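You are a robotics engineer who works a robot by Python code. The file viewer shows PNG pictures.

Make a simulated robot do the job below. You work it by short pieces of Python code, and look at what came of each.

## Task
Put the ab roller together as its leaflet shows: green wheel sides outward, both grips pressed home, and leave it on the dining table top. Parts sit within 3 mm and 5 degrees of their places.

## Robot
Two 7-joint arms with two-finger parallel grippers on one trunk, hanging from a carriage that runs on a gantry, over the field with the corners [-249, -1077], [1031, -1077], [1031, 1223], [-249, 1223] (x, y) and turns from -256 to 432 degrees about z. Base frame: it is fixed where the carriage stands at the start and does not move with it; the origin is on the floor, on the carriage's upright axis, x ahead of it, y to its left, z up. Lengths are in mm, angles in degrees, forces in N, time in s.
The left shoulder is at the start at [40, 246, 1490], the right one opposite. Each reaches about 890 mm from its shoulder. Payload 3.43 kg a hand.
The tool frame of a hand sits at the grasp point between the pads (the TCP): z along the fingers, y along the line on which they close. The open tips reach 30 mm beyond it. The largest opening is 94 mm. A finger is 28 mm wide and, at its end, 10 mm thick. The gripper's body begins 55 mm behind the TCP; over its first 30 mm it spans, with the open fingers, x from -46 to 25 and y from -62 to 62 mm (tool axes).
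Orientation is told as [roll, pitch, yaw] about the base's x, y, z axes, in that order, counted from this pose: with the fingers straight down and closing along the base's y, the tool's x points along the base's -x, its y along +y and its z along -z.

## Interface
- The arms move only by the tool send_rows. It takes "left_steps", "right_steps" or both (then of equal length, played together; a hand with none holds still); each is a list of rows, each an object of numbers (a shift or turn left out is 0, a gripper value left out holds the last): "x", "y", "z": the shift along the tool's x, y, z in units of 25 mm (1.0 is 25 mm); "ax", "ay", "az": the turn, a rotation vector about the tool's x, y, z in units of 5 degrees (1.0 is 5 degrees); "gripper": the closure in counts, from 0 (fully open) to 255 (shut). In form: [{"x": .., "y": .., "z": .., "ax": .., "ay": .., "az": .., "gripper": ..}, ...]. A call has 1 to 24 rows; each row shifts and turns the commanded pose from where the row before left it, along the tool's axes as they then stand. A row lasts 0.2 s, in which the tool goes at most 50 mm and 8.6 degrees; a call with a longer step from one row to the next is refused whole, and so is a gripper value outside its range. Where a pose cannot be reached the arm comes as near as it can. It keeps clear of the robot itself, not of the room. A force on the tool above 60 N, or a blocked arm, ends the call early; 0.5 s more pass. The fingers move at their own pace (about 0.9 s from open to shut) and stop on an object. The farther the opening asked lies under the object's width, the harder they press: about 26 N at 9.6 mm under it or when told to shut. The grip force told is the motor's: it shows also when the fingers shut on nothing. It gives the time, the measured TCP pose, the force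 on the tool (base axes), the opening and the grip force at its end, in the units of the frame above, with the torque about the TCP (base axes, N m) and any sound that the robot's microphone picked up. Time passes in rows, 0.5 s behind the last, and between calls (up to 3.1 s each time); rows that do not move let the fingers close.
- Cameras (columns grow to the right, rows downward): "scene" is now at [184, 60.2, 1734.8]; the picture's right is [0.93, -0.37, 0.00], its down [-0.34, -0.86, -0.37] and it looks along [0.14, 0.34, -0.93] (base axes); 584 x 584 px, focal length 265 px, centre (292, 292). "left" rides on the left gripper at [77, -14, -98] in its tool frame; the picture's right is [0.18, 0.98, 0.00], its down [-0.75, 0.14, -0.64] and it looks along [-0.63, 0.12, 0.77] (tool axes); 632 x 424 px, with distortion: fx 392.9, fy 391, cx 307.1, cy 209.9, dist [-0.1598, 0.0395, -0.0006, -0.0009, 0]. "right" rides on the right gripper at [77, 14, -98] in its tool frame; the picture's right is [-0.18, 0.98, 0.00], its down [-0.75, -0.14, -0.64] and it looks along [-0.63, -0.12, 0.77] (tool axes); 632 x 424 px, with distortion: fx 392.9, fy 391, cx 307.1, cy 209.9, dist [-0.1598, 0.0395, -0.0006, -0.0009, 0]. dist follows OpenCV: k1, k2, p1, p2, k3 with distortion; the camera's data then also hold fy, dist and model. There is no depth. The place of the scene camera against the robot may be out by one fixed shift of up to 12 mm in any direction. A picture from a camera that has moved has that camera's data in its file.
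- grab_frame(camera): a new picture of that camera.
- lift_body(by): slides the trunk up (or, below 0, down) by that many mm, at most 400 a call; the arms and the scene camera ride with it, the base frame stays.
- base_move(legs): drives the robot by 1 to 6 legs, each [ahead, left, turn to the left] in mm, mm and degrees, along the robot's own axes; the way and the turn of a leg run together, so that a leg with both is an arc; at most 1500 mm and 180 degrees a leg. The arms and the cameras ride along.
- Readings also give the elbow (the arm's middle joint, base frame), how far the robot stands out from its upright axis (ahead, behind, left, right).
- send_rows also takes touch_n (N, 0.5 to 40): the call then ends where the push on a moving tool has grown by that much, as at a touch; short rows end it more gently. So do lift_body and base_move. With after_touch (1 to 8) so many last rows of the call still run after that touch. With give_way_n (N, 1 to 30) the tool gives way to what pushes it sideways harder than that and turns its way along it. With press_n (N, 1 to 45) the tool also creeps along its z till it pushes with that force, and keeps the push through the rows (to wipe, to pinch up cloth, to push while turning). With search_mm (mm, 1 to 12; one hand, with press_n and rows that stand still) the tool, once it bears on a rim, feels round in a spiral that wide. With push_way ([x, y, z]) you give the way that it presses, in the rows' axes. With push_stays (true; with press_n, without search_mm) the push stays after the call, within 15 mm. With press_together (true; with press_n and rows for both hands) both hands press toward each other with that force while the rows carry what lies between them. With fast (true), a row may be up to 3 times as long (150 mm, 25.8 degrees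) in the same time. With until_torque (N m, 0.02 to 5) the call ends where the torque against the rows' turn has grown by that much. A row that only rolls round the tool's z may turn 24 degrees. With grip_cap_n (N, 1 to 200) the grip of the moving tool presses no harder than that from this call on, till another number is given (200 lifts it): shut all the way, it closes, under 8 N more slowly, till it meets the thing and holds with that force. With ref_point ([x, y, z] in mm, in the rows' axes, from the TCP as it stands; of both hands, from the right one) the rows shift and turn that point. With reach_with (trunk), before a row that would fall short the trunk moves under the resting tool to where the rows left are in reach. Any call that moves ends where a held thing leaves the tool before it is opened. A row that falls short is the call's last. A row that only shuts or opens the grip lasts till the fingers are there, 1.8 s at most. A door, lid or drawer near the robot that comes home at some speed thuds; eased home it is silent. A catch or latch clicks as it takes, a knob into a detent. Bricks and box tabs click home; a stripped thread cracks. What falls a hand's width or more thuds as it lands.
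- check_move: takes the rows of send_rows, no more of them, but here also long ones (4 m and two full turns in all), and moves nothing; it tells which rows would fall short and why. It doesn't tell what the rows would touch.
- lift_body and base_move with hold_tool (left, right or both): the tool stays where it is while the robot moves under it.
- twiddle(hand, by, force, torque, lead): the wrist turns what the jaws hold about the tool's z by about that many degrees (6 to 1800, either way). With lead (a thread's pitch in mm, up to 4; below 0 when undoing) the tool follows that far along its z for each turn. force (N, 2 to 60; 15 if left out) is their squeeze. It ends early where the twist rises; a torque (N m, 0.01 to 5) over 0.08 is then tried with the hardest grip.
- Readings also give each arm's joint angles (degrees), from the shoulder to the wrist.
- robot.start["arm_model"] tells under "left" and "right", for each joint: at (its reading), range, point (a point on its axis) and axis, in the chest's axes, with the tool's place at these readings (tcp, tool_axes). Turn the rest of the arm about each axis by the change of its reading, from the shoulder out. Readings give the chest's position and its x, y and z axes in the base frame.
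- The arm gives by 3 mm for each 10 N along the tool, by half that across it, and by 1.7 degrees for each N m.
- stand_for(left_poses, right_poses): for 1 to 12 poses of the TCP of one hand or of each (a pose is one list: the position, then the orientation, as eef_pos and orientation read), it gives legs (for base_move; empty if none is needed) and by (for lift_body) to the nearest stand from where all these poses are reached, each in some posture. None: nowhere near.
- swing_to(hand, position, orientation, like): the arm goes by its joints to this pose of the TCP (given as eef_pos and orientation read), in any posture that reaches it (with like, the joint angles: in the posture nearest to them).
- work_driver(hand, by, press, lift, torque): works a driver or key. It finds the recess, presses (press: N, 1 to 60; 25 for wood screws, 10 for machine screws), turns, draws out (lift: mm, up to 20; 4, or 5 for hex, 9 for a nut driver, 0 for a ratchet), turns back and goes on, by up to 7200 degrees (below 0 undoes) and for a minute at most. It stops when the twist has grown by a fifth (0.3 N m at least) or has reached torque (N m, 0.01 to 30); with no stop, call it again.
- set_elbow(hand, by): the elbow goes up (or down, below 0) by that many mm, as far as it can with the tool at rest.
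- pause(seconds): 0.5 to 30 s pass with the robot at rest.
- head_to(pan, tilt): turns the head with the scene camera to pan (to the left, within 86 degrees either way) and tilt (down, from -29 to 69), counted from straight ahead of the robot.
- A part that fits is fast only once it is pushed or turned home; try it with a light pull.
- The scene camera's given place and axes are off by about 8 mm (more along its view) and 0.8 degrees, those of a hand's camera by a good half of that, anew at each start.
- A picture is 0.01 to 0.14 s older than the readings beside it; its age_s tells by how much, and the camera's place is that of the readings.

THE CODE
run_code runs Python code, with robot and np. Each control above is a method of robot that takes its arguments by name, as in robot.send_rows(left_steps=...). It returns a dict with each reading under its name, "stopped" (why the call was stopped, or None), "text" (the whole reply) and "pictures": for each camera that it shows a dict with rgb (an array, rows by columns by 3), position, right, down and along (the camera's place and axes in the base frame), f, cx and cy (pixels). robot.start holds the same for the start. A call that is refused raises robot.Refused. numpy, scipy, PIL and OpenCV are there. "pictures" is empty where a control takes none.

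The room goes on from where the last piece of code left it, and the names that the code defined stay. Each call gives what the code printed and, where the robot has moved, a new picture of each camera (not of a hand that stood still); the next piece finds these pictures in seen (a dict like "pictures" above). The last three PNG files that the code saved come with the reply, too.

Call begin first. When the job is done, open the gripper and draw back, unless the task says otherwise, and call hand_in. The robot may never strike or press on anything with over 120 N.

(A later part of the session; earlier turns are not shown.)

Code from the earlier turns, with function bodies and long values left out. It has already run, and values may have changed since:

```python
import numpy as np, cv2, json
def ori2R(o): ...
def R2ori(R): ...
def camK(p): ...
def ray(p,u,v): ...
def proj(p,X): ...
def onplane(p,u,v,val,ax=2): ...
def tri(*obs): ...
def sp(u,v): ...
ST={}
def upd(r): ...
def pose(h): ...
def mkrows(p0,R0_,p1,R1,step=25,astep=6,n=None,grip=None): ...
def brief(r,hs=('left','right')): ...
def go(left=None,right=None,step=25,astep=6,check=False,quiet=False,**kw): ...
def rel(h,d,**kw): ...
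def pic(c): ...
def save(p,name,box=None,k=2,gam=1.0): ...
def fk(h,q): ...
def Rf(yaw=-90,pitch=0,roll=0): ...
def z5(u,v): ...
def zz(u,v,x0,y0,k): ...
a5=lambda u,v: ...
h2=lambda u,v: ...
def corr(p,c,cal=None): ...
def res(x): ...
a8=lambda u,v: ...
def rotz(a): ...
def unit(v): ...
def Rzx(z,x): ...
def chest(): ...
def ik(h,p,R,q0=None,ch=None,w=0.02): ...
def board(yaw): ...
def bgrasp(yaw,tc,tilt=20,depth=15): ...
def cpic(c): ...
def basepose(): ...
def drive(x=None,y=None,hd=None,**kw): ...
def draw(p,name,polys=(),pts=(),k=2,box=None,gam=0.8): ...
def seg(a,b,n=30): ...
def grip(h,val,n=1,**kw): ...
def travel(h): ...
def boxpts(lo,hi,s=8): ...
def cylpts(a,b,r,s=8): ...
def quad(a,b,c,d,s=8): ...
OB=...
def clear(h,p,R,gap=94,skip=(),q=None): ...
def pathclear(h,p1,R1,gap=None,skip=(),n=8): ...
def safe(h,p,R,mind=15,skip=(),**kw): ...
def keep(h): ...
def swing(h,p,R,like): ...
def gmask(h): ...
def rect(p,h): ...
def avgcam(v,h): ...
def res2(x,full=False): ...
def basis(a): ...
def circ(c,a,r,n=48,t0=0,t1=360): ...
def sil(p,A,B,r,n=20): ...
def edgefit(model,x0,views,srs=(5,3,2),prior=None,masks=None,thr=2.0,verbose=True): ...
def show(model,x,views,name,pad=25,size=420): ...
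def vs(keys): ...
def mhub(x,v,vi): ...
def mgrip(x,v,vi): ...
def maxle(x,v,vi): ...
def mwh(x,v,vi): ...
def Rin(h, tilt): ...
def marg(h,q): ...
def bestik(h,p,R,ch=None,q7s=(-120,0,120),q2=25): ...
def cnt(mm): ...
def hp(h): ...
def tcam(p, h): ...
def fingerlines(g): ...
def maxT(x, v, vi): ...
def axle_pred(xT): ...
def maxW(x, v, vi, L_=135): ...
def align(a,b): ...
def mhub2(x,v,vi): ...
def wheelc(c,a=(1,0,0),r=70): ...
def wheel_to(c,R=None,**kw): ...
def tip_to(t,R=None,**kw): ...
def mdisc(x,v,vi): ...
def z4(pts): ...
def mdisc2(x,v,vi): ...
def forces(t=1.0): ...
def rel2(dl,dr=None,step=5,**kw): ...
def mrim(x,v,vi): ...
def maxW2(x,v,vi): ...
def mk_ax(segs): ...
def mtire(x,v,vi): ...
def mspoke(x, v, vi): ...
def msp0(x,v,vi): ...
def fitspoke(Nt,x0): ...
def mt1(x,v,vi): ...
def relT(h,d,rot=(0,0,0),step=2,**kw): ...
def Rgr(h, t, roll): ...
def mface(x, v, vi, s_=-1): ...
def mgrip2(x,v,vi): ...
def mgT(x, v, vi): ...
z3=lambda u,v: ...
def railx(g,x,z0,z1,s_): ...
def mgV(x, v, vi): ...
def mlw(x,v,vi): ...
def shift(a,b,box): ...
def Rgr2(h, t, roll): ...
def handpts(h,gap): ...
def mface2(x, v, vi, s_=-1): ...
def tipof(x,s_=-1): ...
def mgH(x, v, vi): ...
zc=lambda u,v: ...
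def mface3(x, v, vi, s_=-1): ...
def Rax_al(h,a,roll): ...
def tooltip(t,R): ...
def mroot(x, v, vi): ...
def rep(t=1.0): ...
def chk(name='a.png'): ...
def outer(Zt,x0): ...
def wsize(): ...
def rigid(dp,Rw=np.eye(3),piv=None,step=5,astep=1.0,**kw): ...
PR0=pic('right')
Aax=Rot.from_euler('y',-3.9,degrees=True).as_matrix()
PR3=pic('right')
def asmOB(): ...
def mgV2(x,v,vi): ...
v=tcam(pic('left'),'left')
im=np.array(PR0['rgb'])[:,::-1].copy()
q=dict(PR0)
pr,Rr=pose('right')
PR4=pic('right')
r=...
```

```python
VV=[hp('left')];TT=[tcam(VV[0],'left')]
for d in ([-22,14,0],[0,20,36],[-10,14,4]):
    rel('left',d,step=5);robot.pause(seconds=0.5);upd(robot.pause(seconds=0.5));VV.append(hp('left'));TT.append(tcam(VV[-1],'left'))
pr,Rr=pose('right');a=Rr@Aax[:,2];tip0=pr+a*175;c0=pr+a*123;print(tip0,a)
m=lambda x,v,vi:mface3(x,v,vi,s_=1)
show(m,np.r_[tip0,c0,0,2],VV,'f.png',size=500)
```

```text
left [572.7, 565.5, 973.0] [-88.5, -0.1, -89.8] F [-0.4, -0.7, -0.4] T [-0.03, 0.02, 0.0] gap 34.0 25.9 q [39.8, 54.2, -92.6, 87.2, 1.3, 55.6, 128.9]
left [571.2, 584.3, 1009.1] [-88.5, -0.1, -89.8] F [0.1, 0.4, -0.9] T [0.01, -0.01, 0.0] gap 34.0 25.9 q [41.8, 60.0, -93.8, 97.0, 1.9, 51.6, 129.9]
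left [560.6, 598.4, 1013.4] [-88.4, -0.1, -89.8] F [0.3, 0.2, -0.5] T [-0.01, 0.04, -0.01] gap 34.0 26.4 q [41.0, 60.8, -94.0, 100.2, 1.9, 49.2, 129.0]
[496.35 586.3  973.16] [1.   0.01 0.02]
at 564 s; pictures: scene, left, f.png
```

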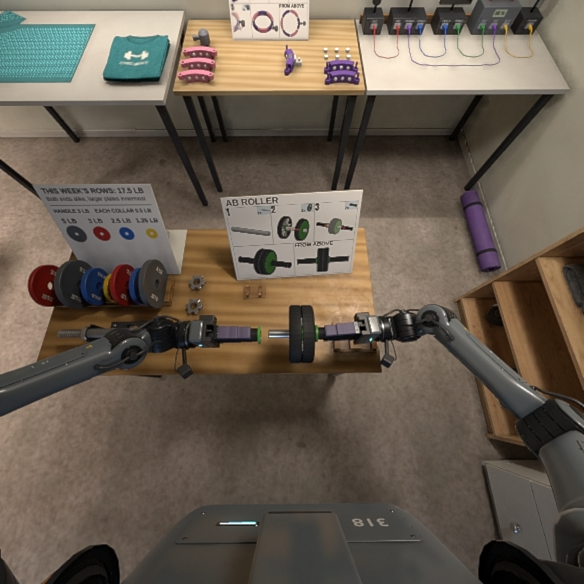

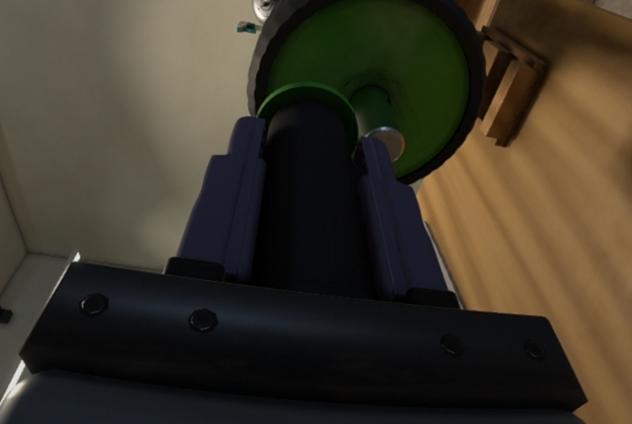

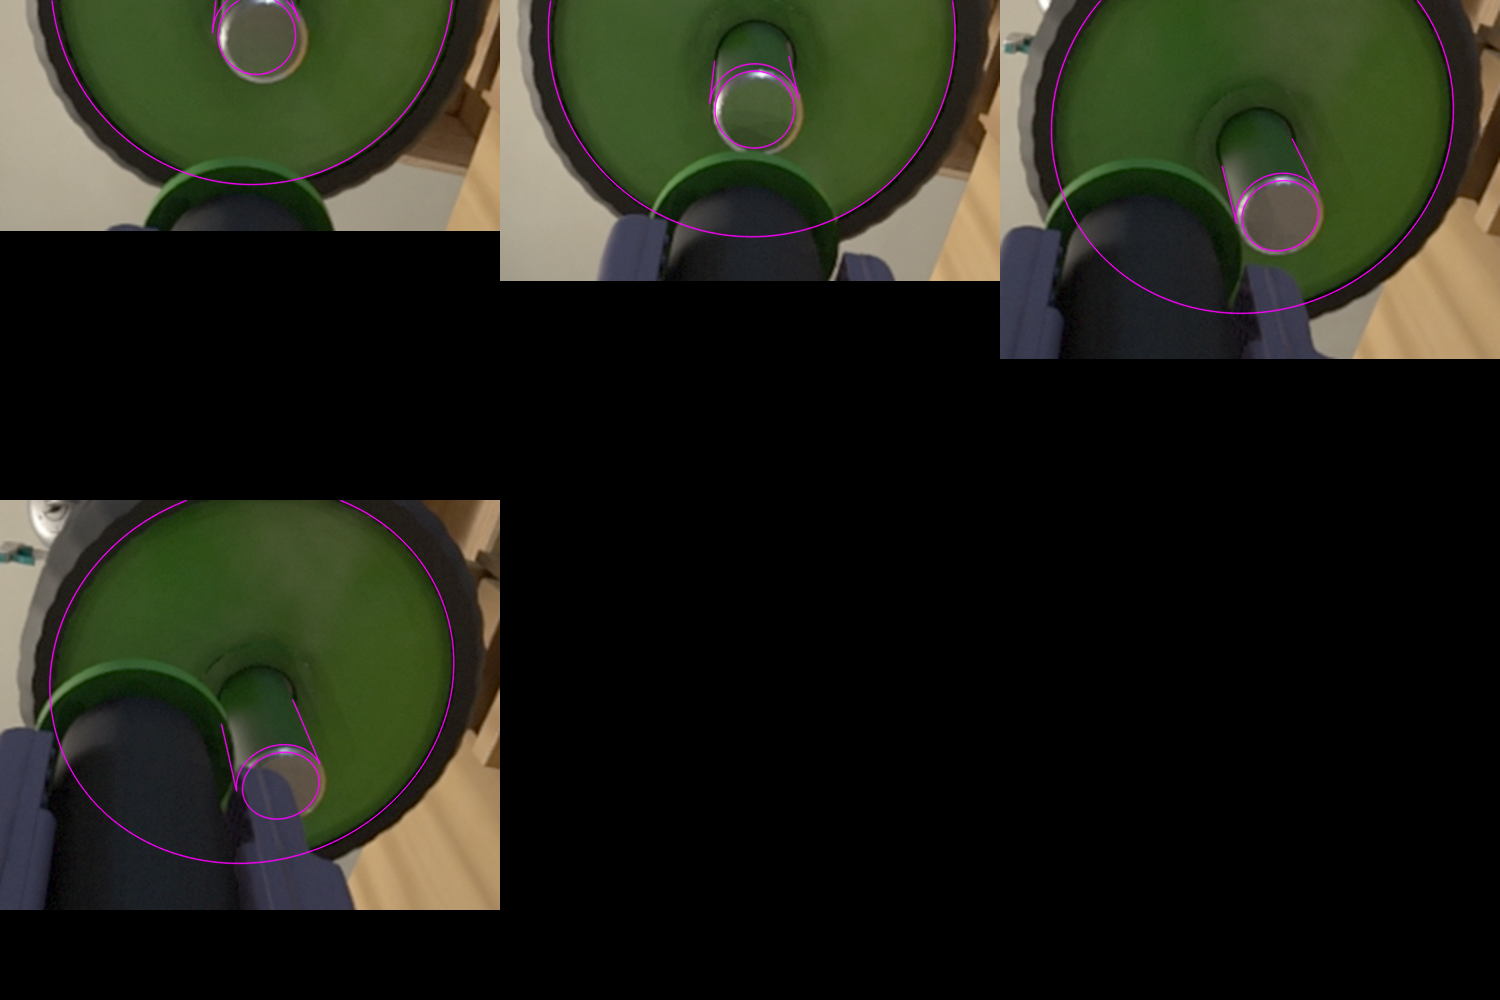

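```python
mgl=np.full((424,632),255,np.uint8)
cv2.fillPoly(mgl,[np.array([[0,424],[0,340],[60,255],[160,250],[200,150],[222,148],[228,113],[254,112],[268,90],[290,79],[318,78],[345,90],[360,112],[363,131],[388,134],[400,175],[418,182],[448,285],[555,310],[600,424]],np.int32)],0)
X=edgefit(m,np.r_[tip0,c0,0,1],VV,srs=(4,3,2),masks=[mgl]*4,thr=1.0)
print('axle dir slopes',np.degrees((X[:3]-X[3:6])[1:]/(X[0]-X[3])),'free len',np.linalg.norm(X[:3]-X[3:6]))
for vi in range(4):
    xi=edgefit(m,X,[VV[vi]],srs=(2.5,2),masks=[mgl],thr=1.0,prior=[1.5,3,3,1.5,3,3,1,1])
show(m,X,VV,'f.png',size=500)
# collar
mc=np.full((424,632),255,np.uint8)
cv2.fillPoly(mc,[np.array([[200,150],[228,113],[270,114],[270,170],[350,170],[356,133],[388,134],[400,175],[400,424],[200,424]],np.int32)],0)
XC=edgefit(mgH,[-2.7,-0.9,48.9,0,0,4.5],TT,srs=(2,1.5),masks=[mc]*4,prior=[3,3,0.5,.3,.3,.3],thr=1.0);show(mgH,XC,TT,'g.png',size=400)
```

```text
fit [497.74 585.97 972.67 440.64 584.02 970.33  -0.77   0.98] n [91, 139, 153, 139] med px 0.43
axle dir slopes [1.96 2.35] free len 57.183839139974715
fit [506.99 587.68 973.11 439.84 583.08 969.18  -3.08   0.64] n [122] med px 0.19
fit [493.3  584.15 971.75 440.72 585.41 971.06   2.17   2.72] n [166] med px 0.21
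fit [499.16 586.4  973.55 439.6  584.12 970.48  -0.36   1.2 ] n [161] med px 0.18
fit [500.51 587.47 973.66 440.88 584.35 970.16  -0.26   0.58] n [135] med px 0.19
fit [-2.66 -0.35 48.92 -0.05 -0.2   4.03] n [33, 39, 40, 35] med px 0.43
at 564 s; pictures: f.png, g.png
```

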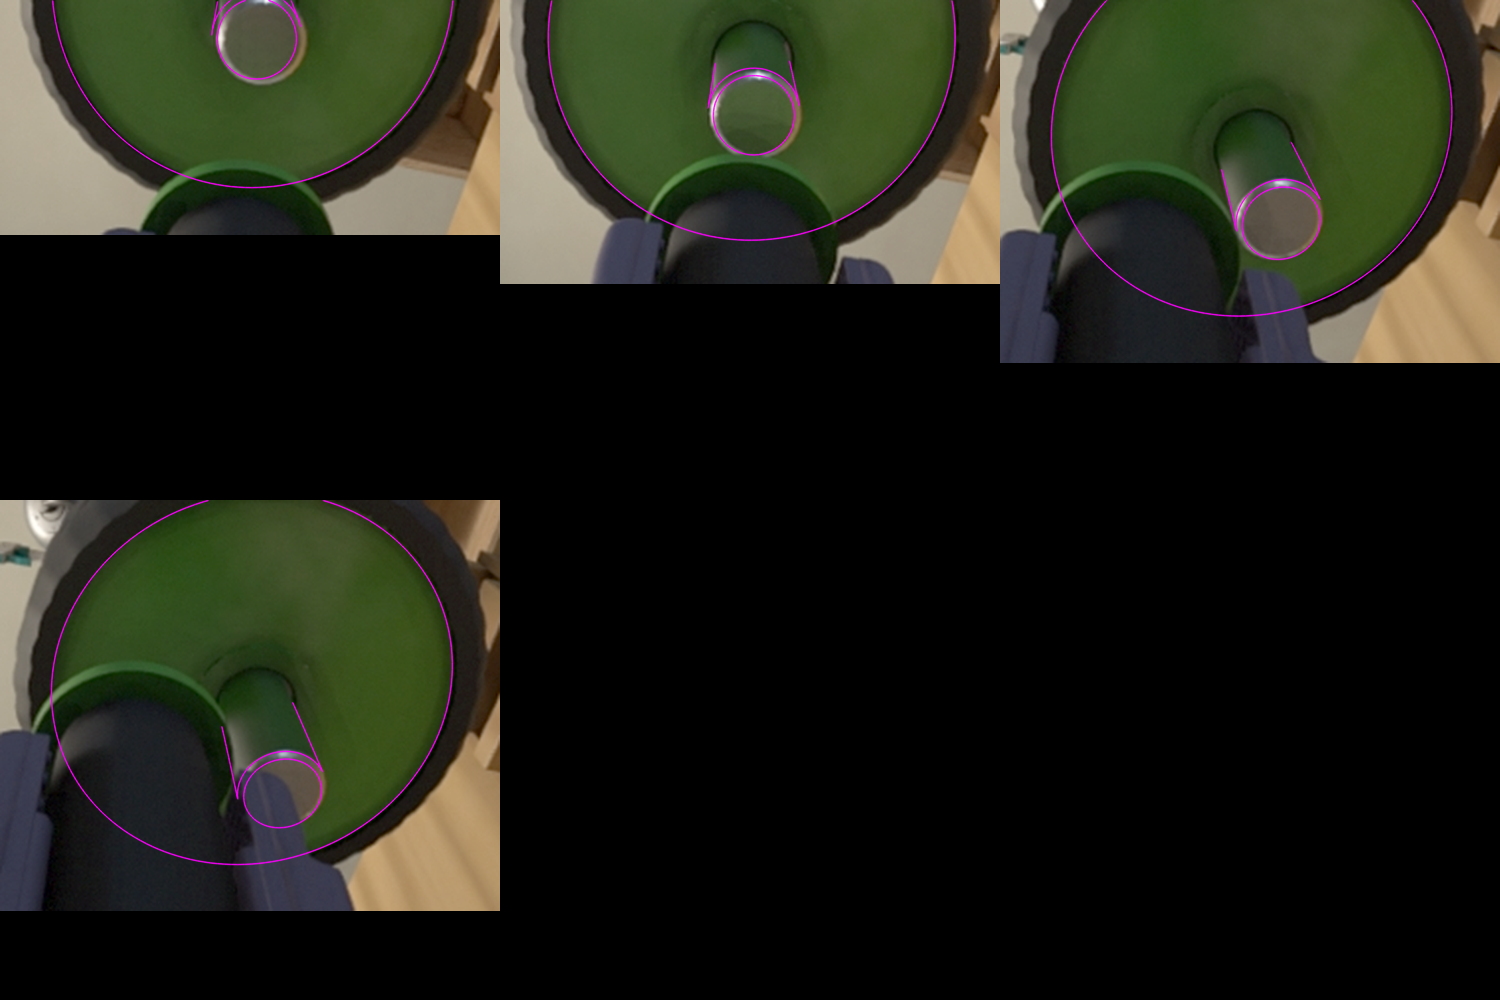

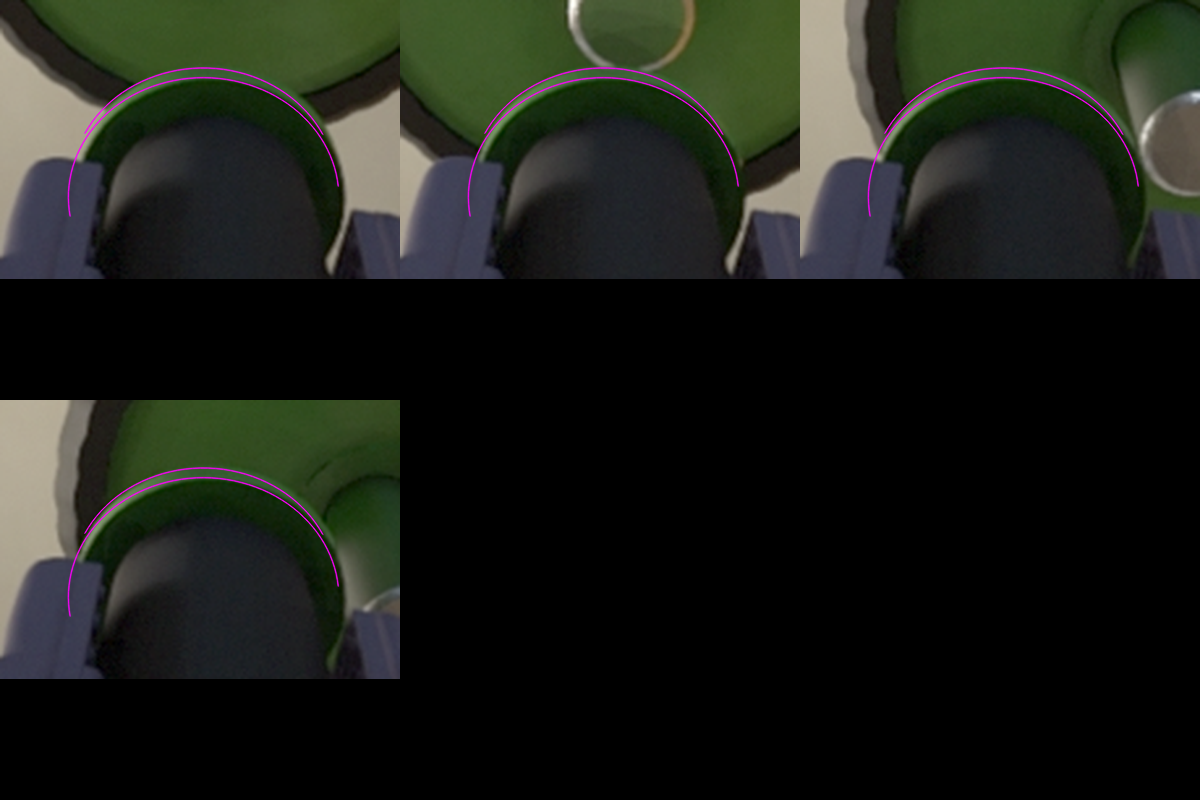

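```python
def mgH2(x,v,vi):
    a=unit([np.radians(x[3]),np.radians(x[4]),1]);b=x[:3];d=np.array(v['position'])-b
    aa,e1,e2=basis(a);ph=np.degrees(np.arctan2(d@e2,d@e1))
    return [circ(b+a*x[5],a,22,40,ph-55,ph+55),circ(b,a,22,80,ph-105,ph+105)]
XC=edgefit(mgH2,[-2.7,0.7,48.9,0,0,4.5],TT,srs=(2,1.5,1.5),masks=[mc]*4,prior=[3,3,0.5,.3,.3,.3],thr=1.0);show(mgH2,XC,TT[:2],'g.png',size=500)
ML=XC[:3]+[0,0,XC[5]]
adL=unit([1,np.radians(0.3),np.radians(1.2)]);RL=Rax_al('left',-adL,90)
tip=X[:3].copy()
pt=tip+adL*14-RL@ML;print(pt)
p,R=pose('left')
go(left=(pt+[8,0,20],RL),step=4,astep=0.5)
go(left=(pt,RL),step=3,astep=0.5)
upd(robot.pause(seconds=0.6))
v=tcam(pic('left'),'left');p,R=pose('left')
print('tip in tool',R.T@(tip-p),'ML',ML)
save(v,'l.png',box=(190,0,440,170),k=5,gam=0.55)
q=cpic('scene');save(q,'s.png',box=(220,290,350,380),k=8)
```

```text
fit [-2.58  0.68 48.58  0.23 -1.03  5.49] n [91, 89, 92, 97] med px 0.03
[565.77 588.91 974.78]
left [574.9, 589.3, 996.9] [-88.6, 0.0, -89.9] F [0.5, 0.3, -1.1] T [0.0, 0.01, 0.02] gap 34.0 26.8 q [40.3, 59.3, -93.7, 95.1, 2.0, 52.8, 128.6]
left [566.1, 589.5, 974.9] [-88.8, -0.1, -89.3] F [1.3, -0.4, -0.1] T [-0.02, -0.01, -0.01] gap 34.0 26.0 q [38.1, 55.8, -93.4, 91.1, 3.0, 53.4, 127.6]
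tip in tool [-3.19  0.5  68.53] ML [-2.58  0.68 54.08]
at 568 s; pictures: scene, left, g.png, l.png, s.png
```

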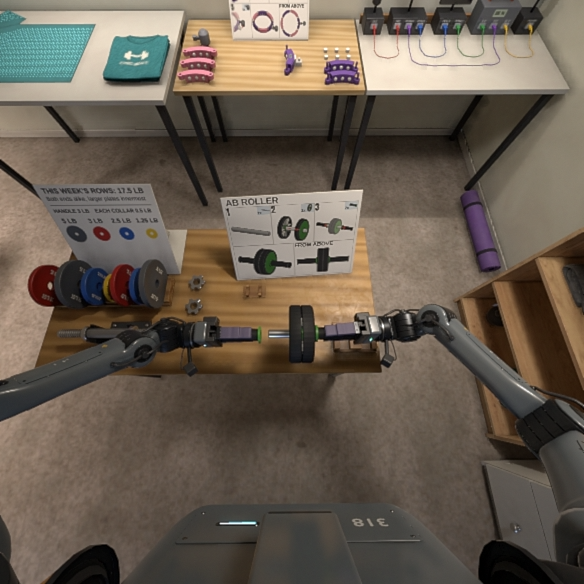

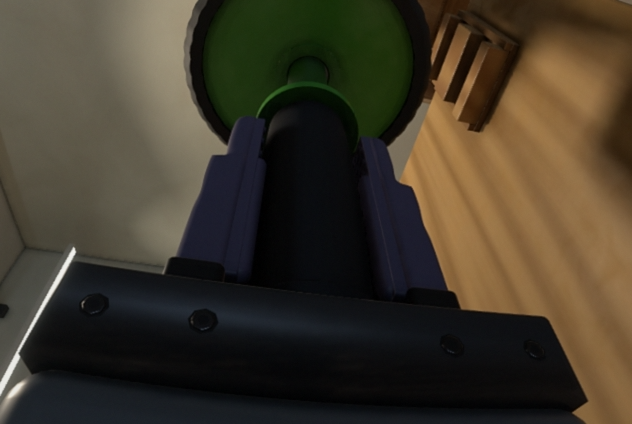

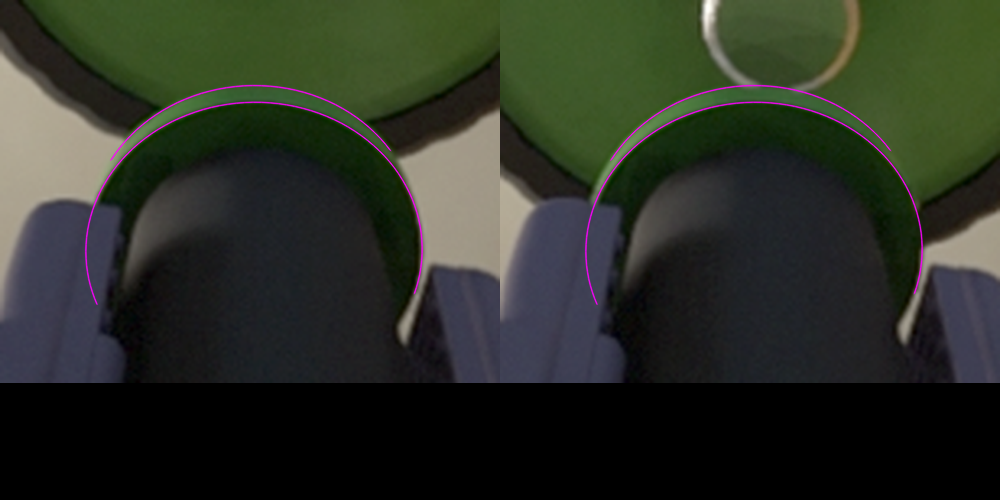

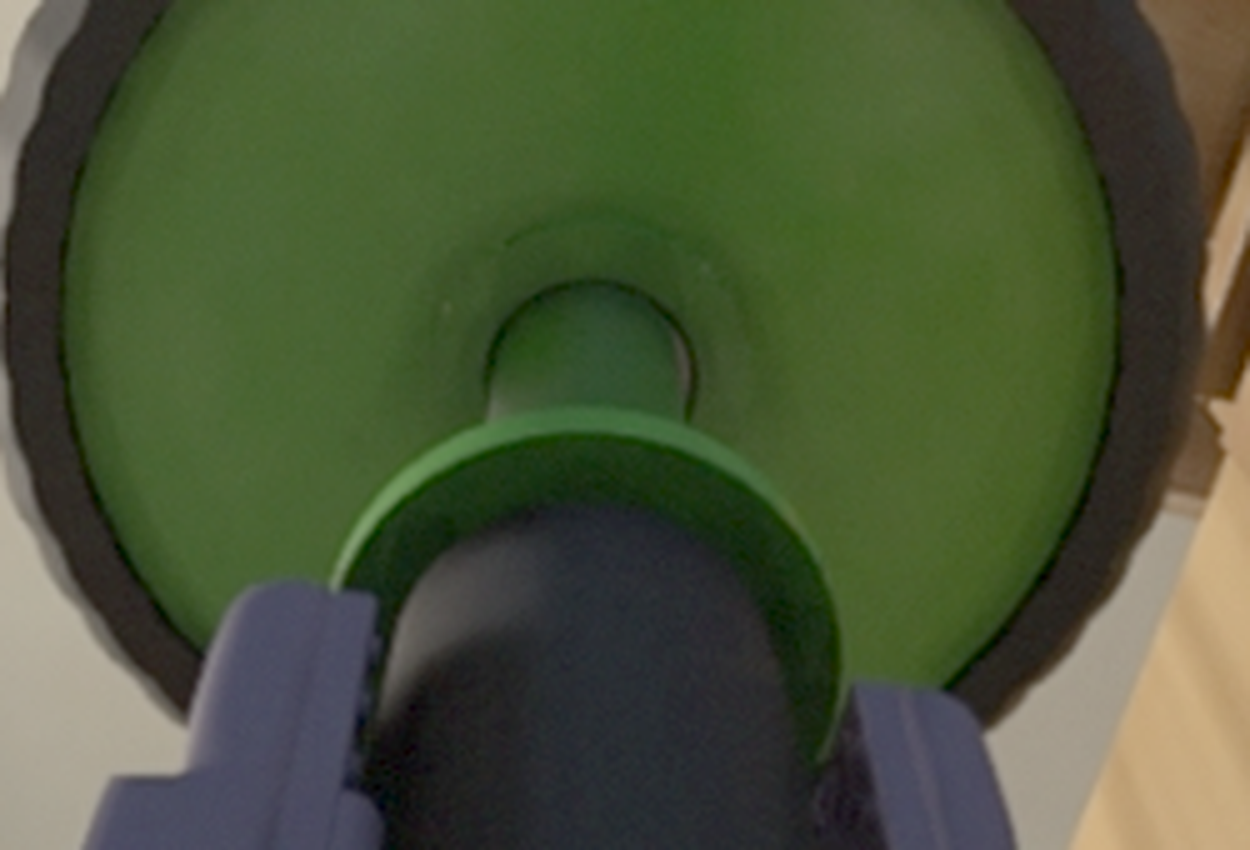

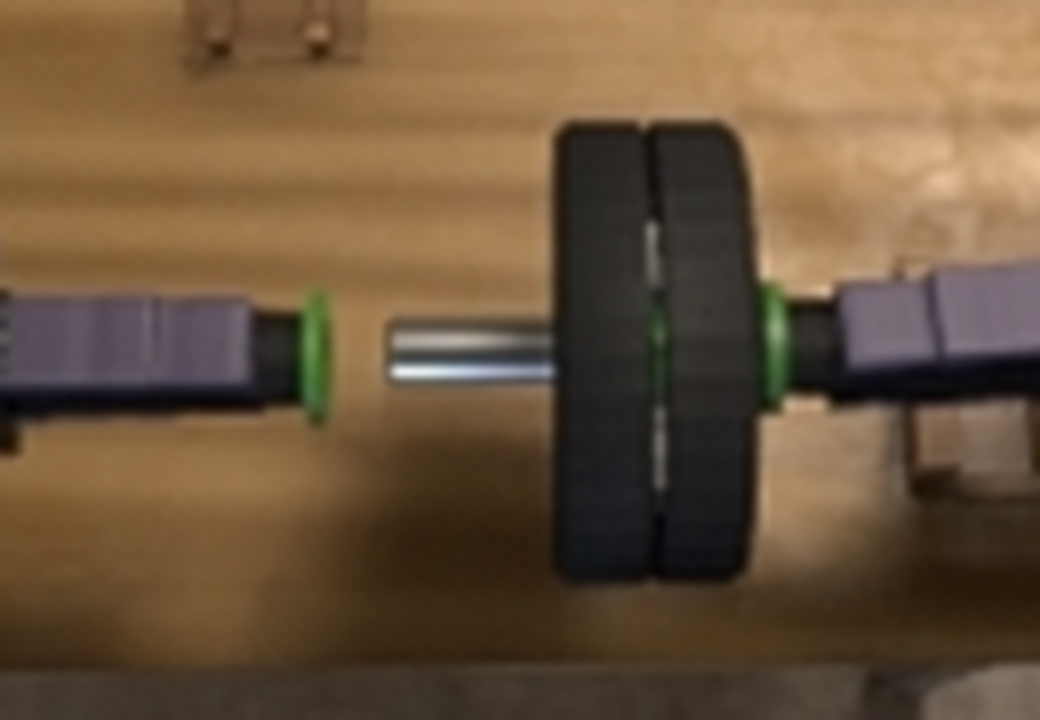

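```python
relT('left',[-2.2,0,12],step=2,touch_n=2)
upd(robot.pause(seconds=0.6))
def savg(n=4):
    ps=[cpic('scene') for i in range(n)];q=dict(ps[0]);q['rgb']=np.mean([p_['rgb'].astype(float) for p_ in ps],0).astype(np.uint8);return q
q=savg();save(q,'s.png',box=(235,315,305,355),k=18,gam=0.7)
im=q['rgb'].astype(float)
np.set_printoptions(linewidth=200)
print(q['position'])
for cx in (257,258,259,260,261,262,263,264,265,266,267,270,274,278,282,286):
    print(cx,im[324:346,cx,0].astype(int))
v=tcam(pic('left'),'left')
ml=ML
draw(v,'l.png',sil(v,ml+[0,0,10],ml+[0,0,60],11,20)+[circ(ml+[0,0,64],[0,0,1],11.5,50),circ(ml+[0,0,66],[0,0,1],61.9,100)],box=(190,0,440,170),k=5,gam=0.55)
```

```text
left [555.2, 586.6, 973.9] [-88.8, -0.1, -89.3] F [0.4, 0.7, -1.3] T [-0.01, 0.01, -0.03] gap 34.0 26.2 q [38.1, 54.5, -93.1, 91.1, 2.6, 52.1, 127.6]
[ 435.36  719.92 1652.58]
257 [136 142 143  98  45  36  41  44  46  42  35  30  27  27  23  41 101 134 131 128 128 131]
258 [137 143 146 102  46  37  42  46  47  42  35  30  28  27  23  54 121 133 130 127 127 129]
259 [138 143 146 101  46  36  40  43  45  41  34  29  27  27  22  57 126 133 128 125 125 126]
260 [139 143 145 101  44  34  38  41  43  39  33  27  25  25  20  60 129 131 126 122 122 123]
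261 [138 142 143  98  38  25  30  34  36  31  24  20  18  17  12  56 129 131 124 121 120 120]
262 [137 135 133  97  52  45  49  52  52  45  38  34  32  31  31  59 124 125 122 120 117 114]
263 [133 121 108  99  89  88  92  93  89  80  72  66  64  67  73  72  79  85 105 112 110 108]
264 [131 114  94  90  88  88  88  89  85  76  69  63  63  65  73  68  58  63  96 108 106 104]
265 [134 122 110 108 107  94  80  82  82  85  85  82  80  80  83  85  86  90 101 105 103 101]
266 [137 135 136 142 149 150 146 146 145 146 146 143 139 136 135 132 124 114 109 107 104  99]
267 [140 140 144 153 159 162 157 158 155 156 155 150 144 143 144 135 125 116 110 107 102  98]
270 [141 141 147 157 159 133  94 121 168 128  67 127 235 127 108 123 119 113 109 102  95  86]
274 [143 142 145 153 157 131  94 125 181 132  66 119 224 122 107 121 117 113 105  99  89  79]
278 [144 142 144 150 156 131  91 120 179 124  62 108 201 111 109 121 117 112 106  99  89  78]
282 [149 146 146 152 156 128  87  96 143  98  55  94 172 100 117 126 121 115 110 101  90  79]
286 [154 150 149 151 155 125  82  69  99  72  49  82 146  92 126 132 124 119 117 110  97  85]
at 571 s; pictures: scene, left, s.png, l.png
```

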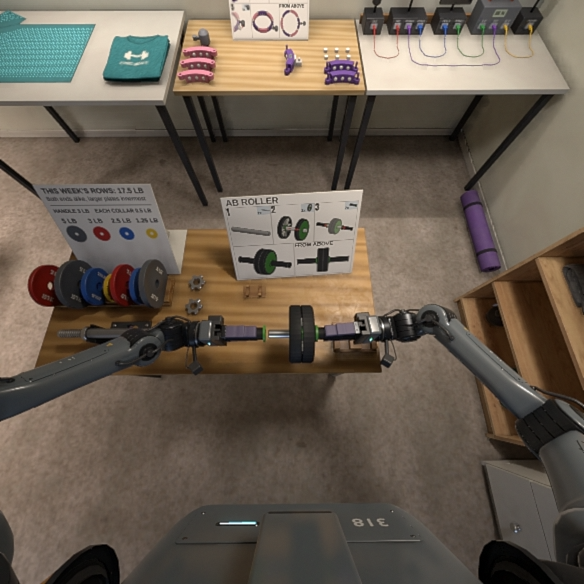

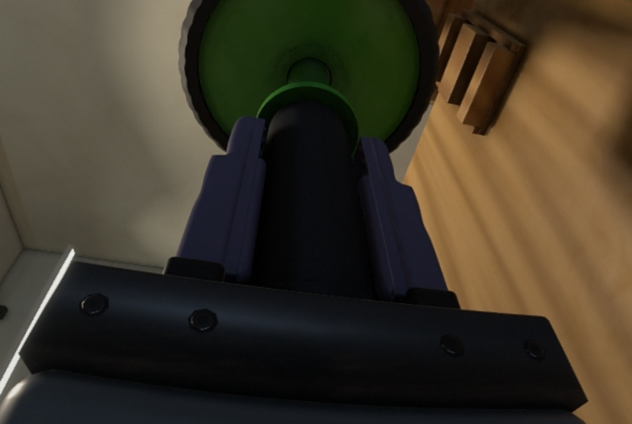

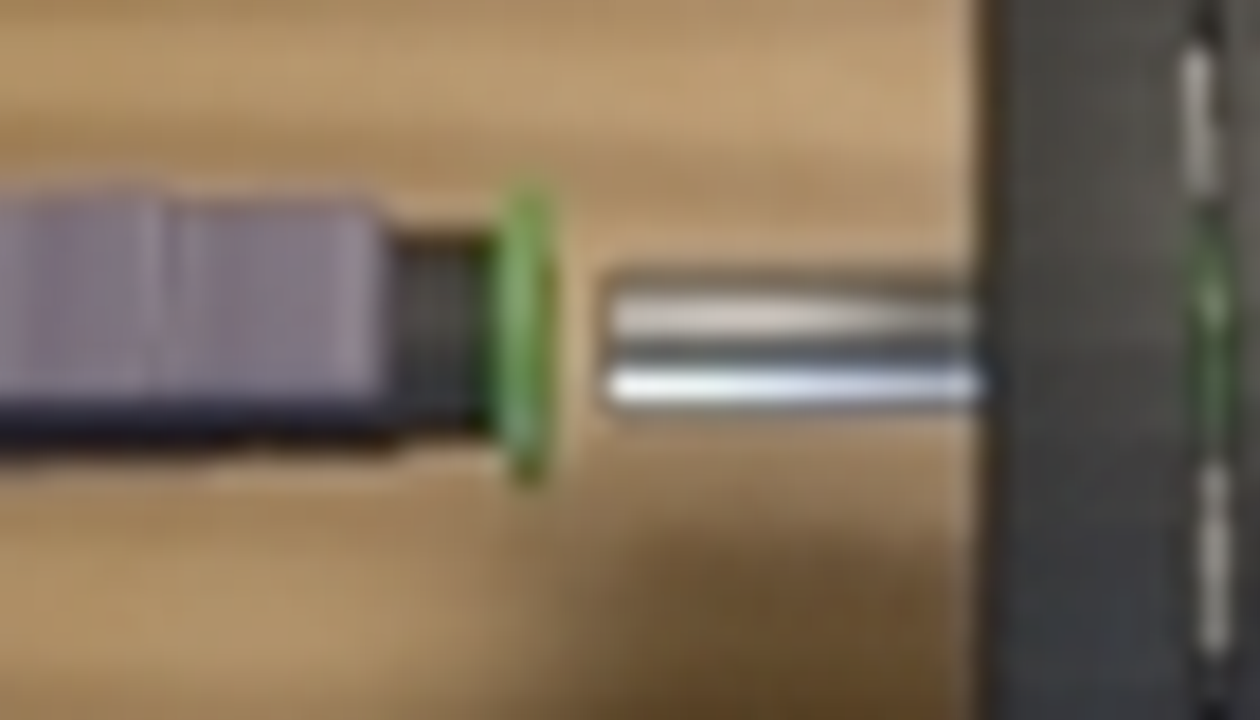

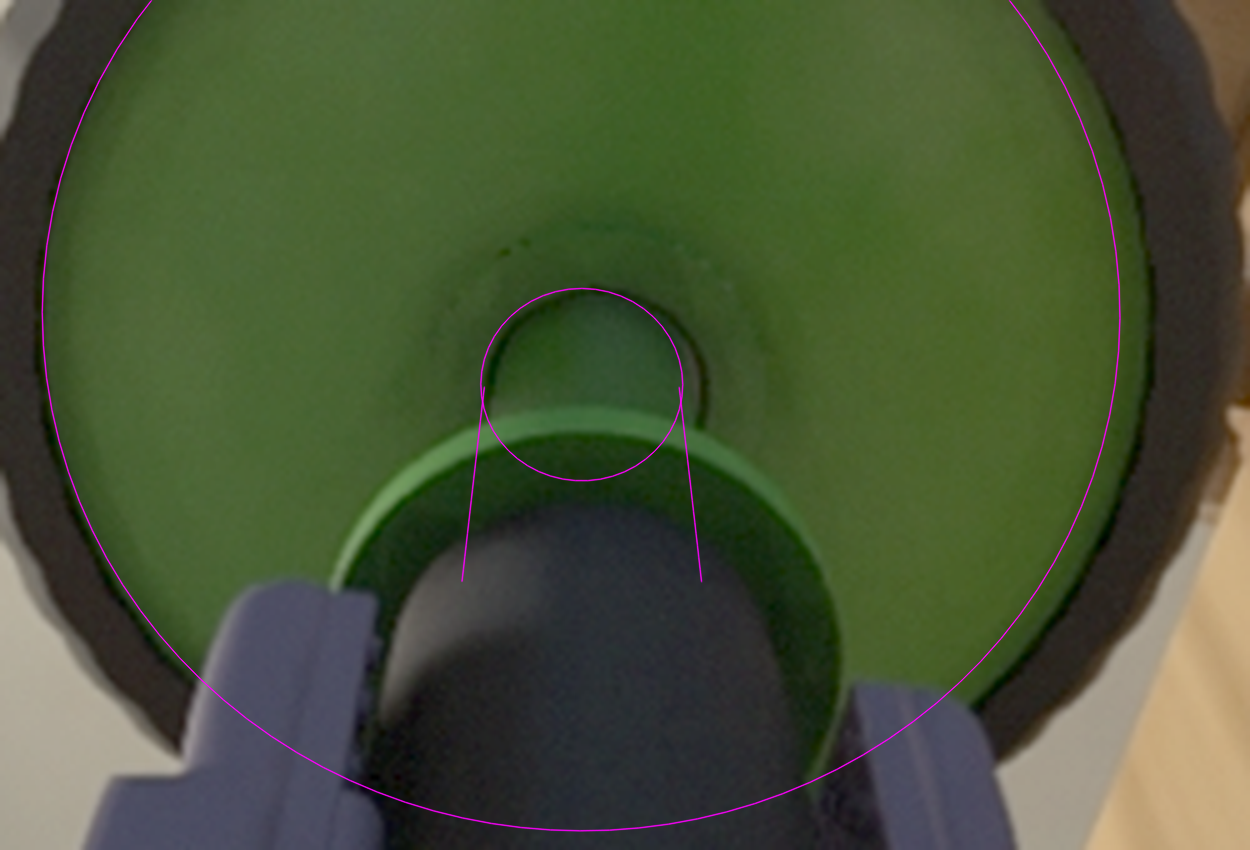

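```python
relT('left',[0.5,0.8,3],step=1.5)
PA=pose('left')[0]
r=relT('left',[0,0,20],step=1,touch_n=3);rep(0.6)
print('travel',pose('left')[1].T@(pose('left')[0]-PA))
q=cpic('scene');save(q,'s.png',box=(220,290,350,380),k=8)
```

```text
left [550.0, 588.1, 973.8] [-88.8, -0.1, -89.3] F [0.4, 0.6, -0.2] T [0.01, -0.01, -0.01] gap 34.0 25.8 q [38.0, 54.1, -93.1, 91.0, 2.6, 51.9, 127.5]
left [529.3, 587.1, 973.4] [-88.8, -0.1, -89.3] F [-0.3, 0.3, -0.2] T [0.02, 0.0, 0.02] gap 34.0 26.0 q [37.7, 52.2, -92.6, 91.4, 2.2, 49.5, 127.2]
   left [529.4 587.3 973.3] F [0.8, -0.7, -0.4] Ftool [-0.7  0.4 -0.8] Ttool [-0.02 -0.01 -0.02] gap 34.0
   right [321.4 585.  969.1] F [0.1, -0.2, -5.5] Ftool [-0.7 -5.5 -0.1] Ttool [ 0.38 -0.01 -0.01] gap 34.5
travel [-0.55  0.07 20.61]
at 577 s; pictures: scene, left, s.png
```

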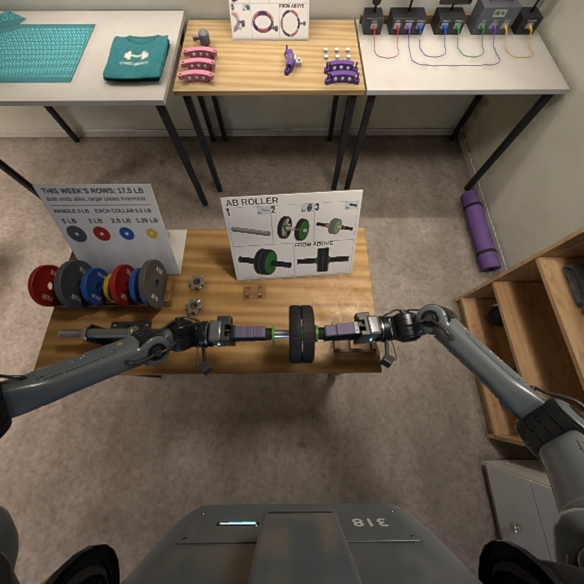

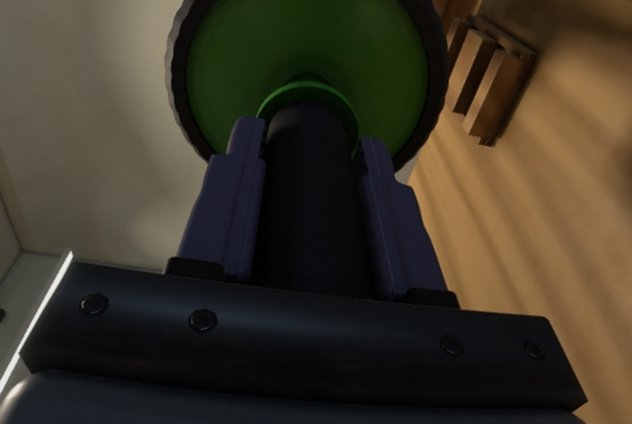

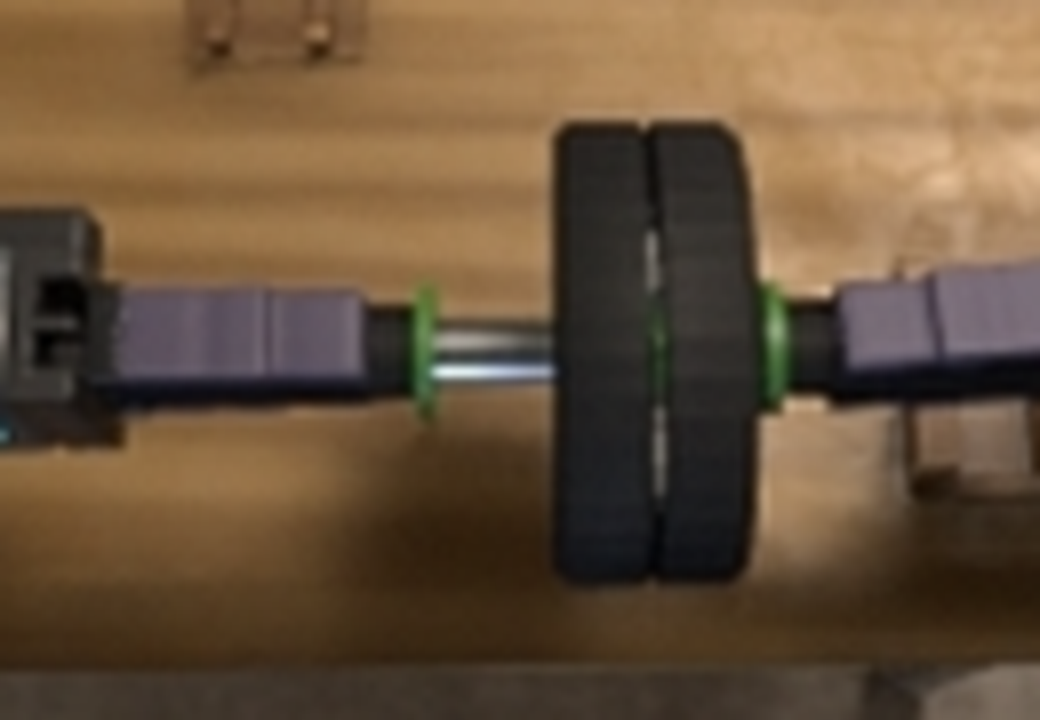

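```python
r=relT('left',[0,0,24],step=1,touch_n=3);rep(0.6)
print('travel',pose('left')[1].T@(pose('left')[0]-PA))
if not r['stopped']:
    r=relT('left',[0,0,22],step=1,touch_n=4);rep(0.6)
    print('travel',pose('left')[1].T@(pose('left')[0]-PA))
q=cpic('scene');save(q,'s.png',box=(235,290,365,380),k=8)
```

```text
left [507.4, 587.9, 971.3] [-88.8, -0.1, -89.3] F [1.1, -1.0, -0.2] T [-0.01, -0.01, 0.03] gap 34.0 25.7 q [38.9, 49.9, -94.6, 91.9, 4.1, 46.7, 128.3]
   left [507.5 588.  971.2] F [0.8, 0.4, -0.2] Ftool [ 0.4  0.2 -0.8] Ttool [-0.   -0.02 -0.02] gap 34.0
   right [321.4 585.1 969.1] F [-0.7, 1.1, -3.8] Ftool [ 0.8 -3.9 -0.7] Ttool [ 0.38  0.06 -0.02] gap 34.5
travel [ 0.42  1.71 42.54]
left [487.1, 587.7, 971.9] [-88.8, -0.1, -89.4] F [2.6, -0.6, -0.4] T [0.0, 0.05, -0.01] gap 34.0 25.9 q [38.6, 47.6, -94.1, 91.9, 3.6, 44.5, 128.0]
   left [486.9 587.8 971.8] F [2.9, -0.5, 0.5] Ftool [-0.5 -0.4 -2.9] Ttool [-0.   -0.01 -0.  ] gap 34.0
   right [319.2 586.  967.8] F [-1.7, 0.8, -5.3] Ftool [ 0.4 -5.3 -1.8] Ttool [0.35 0.06 0.01] gap 34.5
travel [ 0.36  0.68 63.13]
at 588 s; pictures: scene, left, s.png
```

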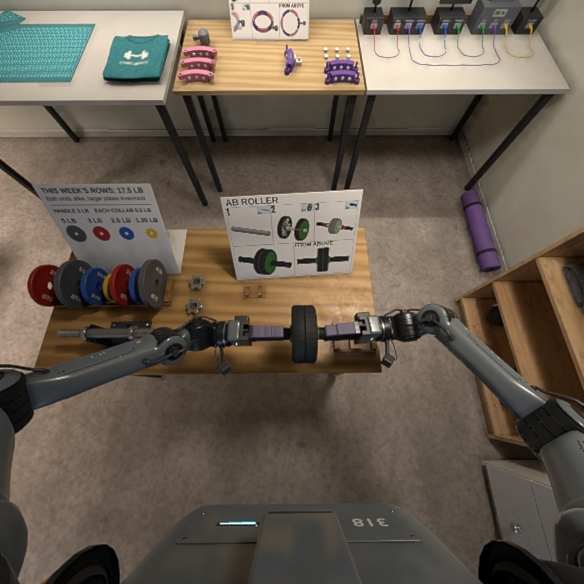

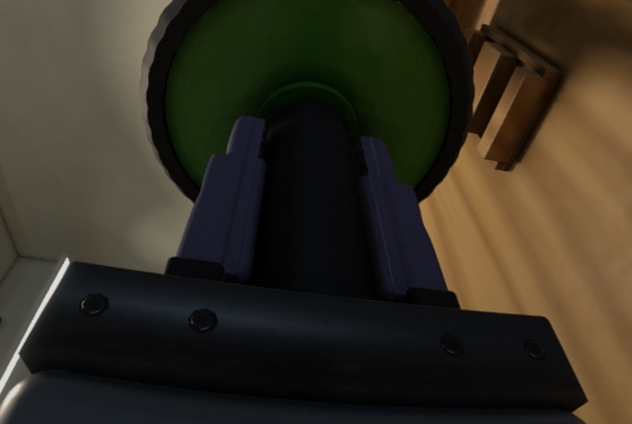

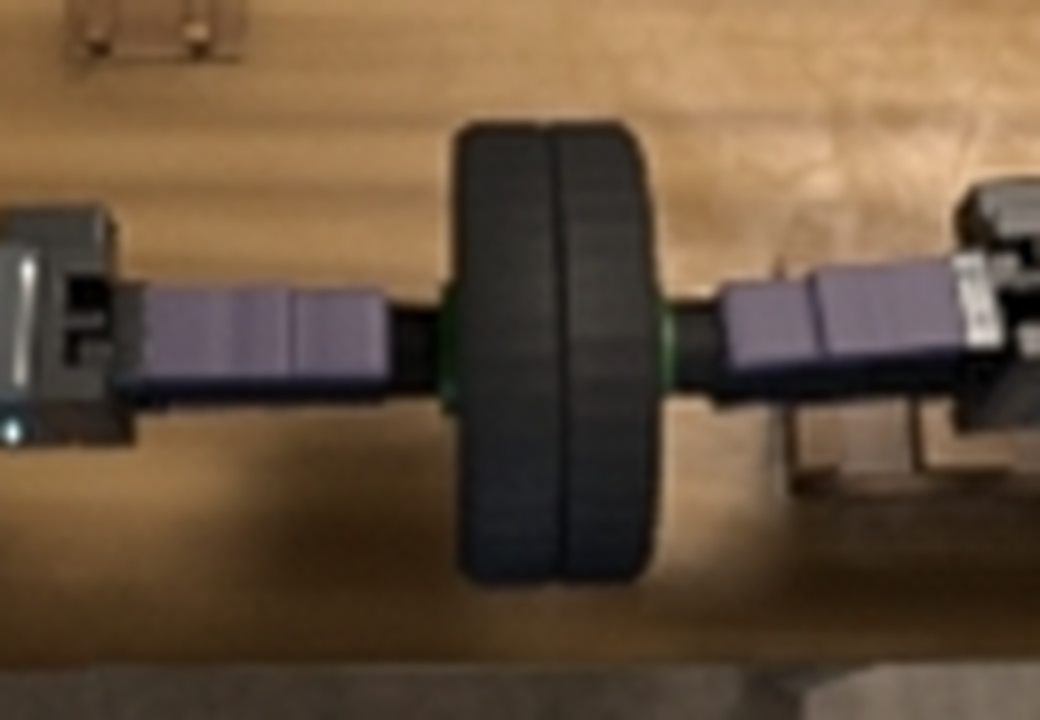

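```python
def sep(): return np.linalg.norm(pose('left')[0]-pose('right')[0]).round(1)
for i in range(4):
    r=relT('left',[0,0,4],step=1,touch_n=12);r2=rep(0.6);print('sep',sep())
    if 'sound' in r['text'] or 'snap' in r['text'] or r['stopped'] or abs(r2['left_contact_force'][0])>18: break
```

```text
left [483.6, 586.1, 971.1] [-88.8, -0.1, -89.7] F [6.3, 1.0, 0.3] T [0.04, 0.1, -0.14] gap 34.0 26.5 q [38.6, 47.2, -94.0, 91.5, 3.4, 44.6, 128.0]
  !! None ['heard: snap']
   left [483.7 586.1 971.1] F [6.7, 1.1, 1.4] Ftool [ 1.1 -1.3 -6.7] Ttool [0.11 0.14 0.02] gap 34.0
   right [317.4 584.9 969.5] F [-6.2, 0.4, -6.1] Ftool [ 0.3 -6.  -6.3] Ttool [ 0.35  0.06 -0.  ] gap 34.5
sep 166.3
at 589 s; pictures: scene
```

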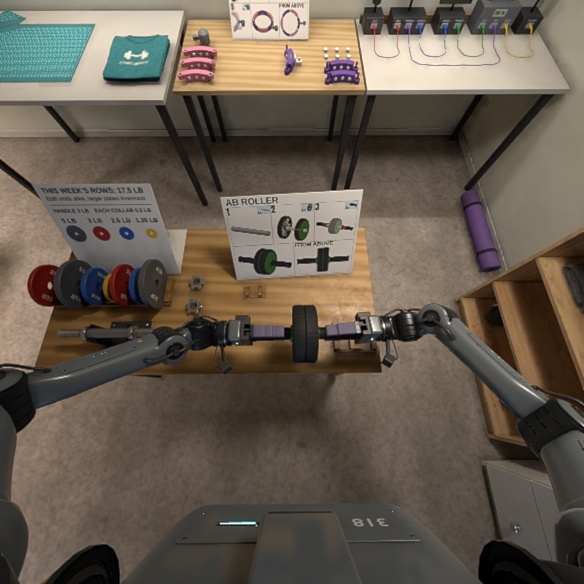

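```python
A_=(pic('left'),pic('right'))
for i in range(3):
    r=relT('left',[0,0,4],step=1);r2=rep(0.5);print('sep',sep())
    if r['stopped'] or abs(r2['left_contact_force'][0])>18: break
B_=(pic('left'),pic('right'))
print('shift L',shift(A_[0],B_[0],(150,20,470,140)),'R',shift(A_[1],B_[1],(170,20,470,130)))
f=abs(r2['left_contact_force'][0])
relT('left',[0,0,-f*0.85],step=2);rep(0.5);print('sep',sep())
C_=(pic('left'),pic('right'))
relT('left',[0,0,-9],step=1.5);rep(0.6);print('sep',sep())
D_=(pic('left'),pic('right'))
print('shift L',shift(C_[0],D_[0],(150,20,470,140)),'R',shift(C_[1],D_[1],(170,20,470,130)))
q=cpic('scene');save(q,'s.png',box=(235,290,365,380),k=8)
```

```text
left [480.9, 587.2, 972.0] [-88.9, -0.1, -89.6] F [10.6, -0.1, -0.6] T [0.01, 0.11, -0.1] gap 34.0 25.7 q [38.6, 47.2, -93.9, 91.7, 3.3, 44.2, 128.0]
   left [480.8 587.1 972. ] F [11.2, -0.6, -0.1] Ftool [ -0.7   0.3 -11.2] Ttool [ 0.07  0.14 -0.03] gap 34.0
   right [316.6 585.  968.5] F [-10.9, -0.3, -4.8] Ftool [  0.1  -4.5 -11. ] Ttool [ 0.25  0.13 -0.01] gap 34.5
sep 164.3
left [480.6, 586.5, 970.6] [-88.9, -0.1, -89.5] F [13.5, -0.9, -0.8] T [0.04, 0.14, -0.08] gap 34.0 26.2 q [38.4, 46.9, -93.8, 91.6, 3.3, 44.1, 127.9]
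   left [480.7 586.4 970.6] F [14.6, -0.3, 1.0] Ftool [ -0.4  -0.7 -14.6] Ttool [ 0.15  0.1  -0.03] gap 34.0
   right [314.3 583.8 969. ] F [-14.0, 1.0, -6.0] Ftool [  1.6  -5.8 -14. ] Ttool [ 0.32  0.18 -0.05] gap 34.5
sep 166.4
left [477.5, 585.4, 970.7] [-88.9, -0.1, -89.5] F [19.2, -0.1, 0.7] T [0.01, 0.22, -0.14] gap 34.0 26.0 q [38.4, 46.4, -93.6, 91.2, 3.2, 44.0, 128.0]
   left [477.3 585.6 970.6] F [18.5, -0.7, -0.4] Ftool [ -0.9   0.8 -18.5] Ttool [ 0.17  0.12 -0.06] gap 34.0
   right [311.8 584.4 966.7] F [-19.8, -1.0, -6.3] Ftool [ -0.1  -5.9 -20. ] Ttool [ 0.27  0.16 -0.04] gap 34.5
sep 165.6
shift L [-0.64 -0.24] R [-0.09 -0.13]
left [484.6, 586.0, 971.0] [-88.9, -0.1, -89.5] F [3.5, 0.2, -0.8] T [0.05, -0.03, 0.01] gap 34.0 26.2 q [38.2, 47.6, -93.4, 91.8, 2.9, 44.4, 127.7]
   left [484.6 586.  971. ] F [2.6, 0.2, -0.2] Ftool [ 0.2  0.2 -2.6] Ttool [-0.   -0.02 -0.01] gap 34.0
   right [319.2 585.6 967.8] F [-3.3, 0.5, -4.4] Ftool [ 0.4 -4.4 -3.4] Ttool [ 0.38  0.06 -0.03] gap 34.5
sep 165.4
left [490.3, 588.5, 973.0] [-88.8, -0.1, -89.4] F [-8.6, -1.1, 0.4] T [0.0, -0.1, 0.12] gap 34.0 25.9 q [38.0, 48.3, -93.2, 92.2, 2.8, 44.7, 127.6]
   left [490.2 588.5 973. ] F [-7.8, -0.7, -0.7] Ftool [-0.6  0.6  7.8] Ttool [-0.07 -0.1  -0.  ] gap 34.0
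   right [325.  587.4 969.1] F [8.4, 1.1, -4.2] Ftool [ 0.  -4.5  8.3] Ttool [ 0.44 -0.01 -0.  ] gap 34.5
sep 165.2
shift L [ 0.05 -0.1 ] R [ 0.01 -0.03]
at 598 s; pictures: scene, right, left, s.png
```

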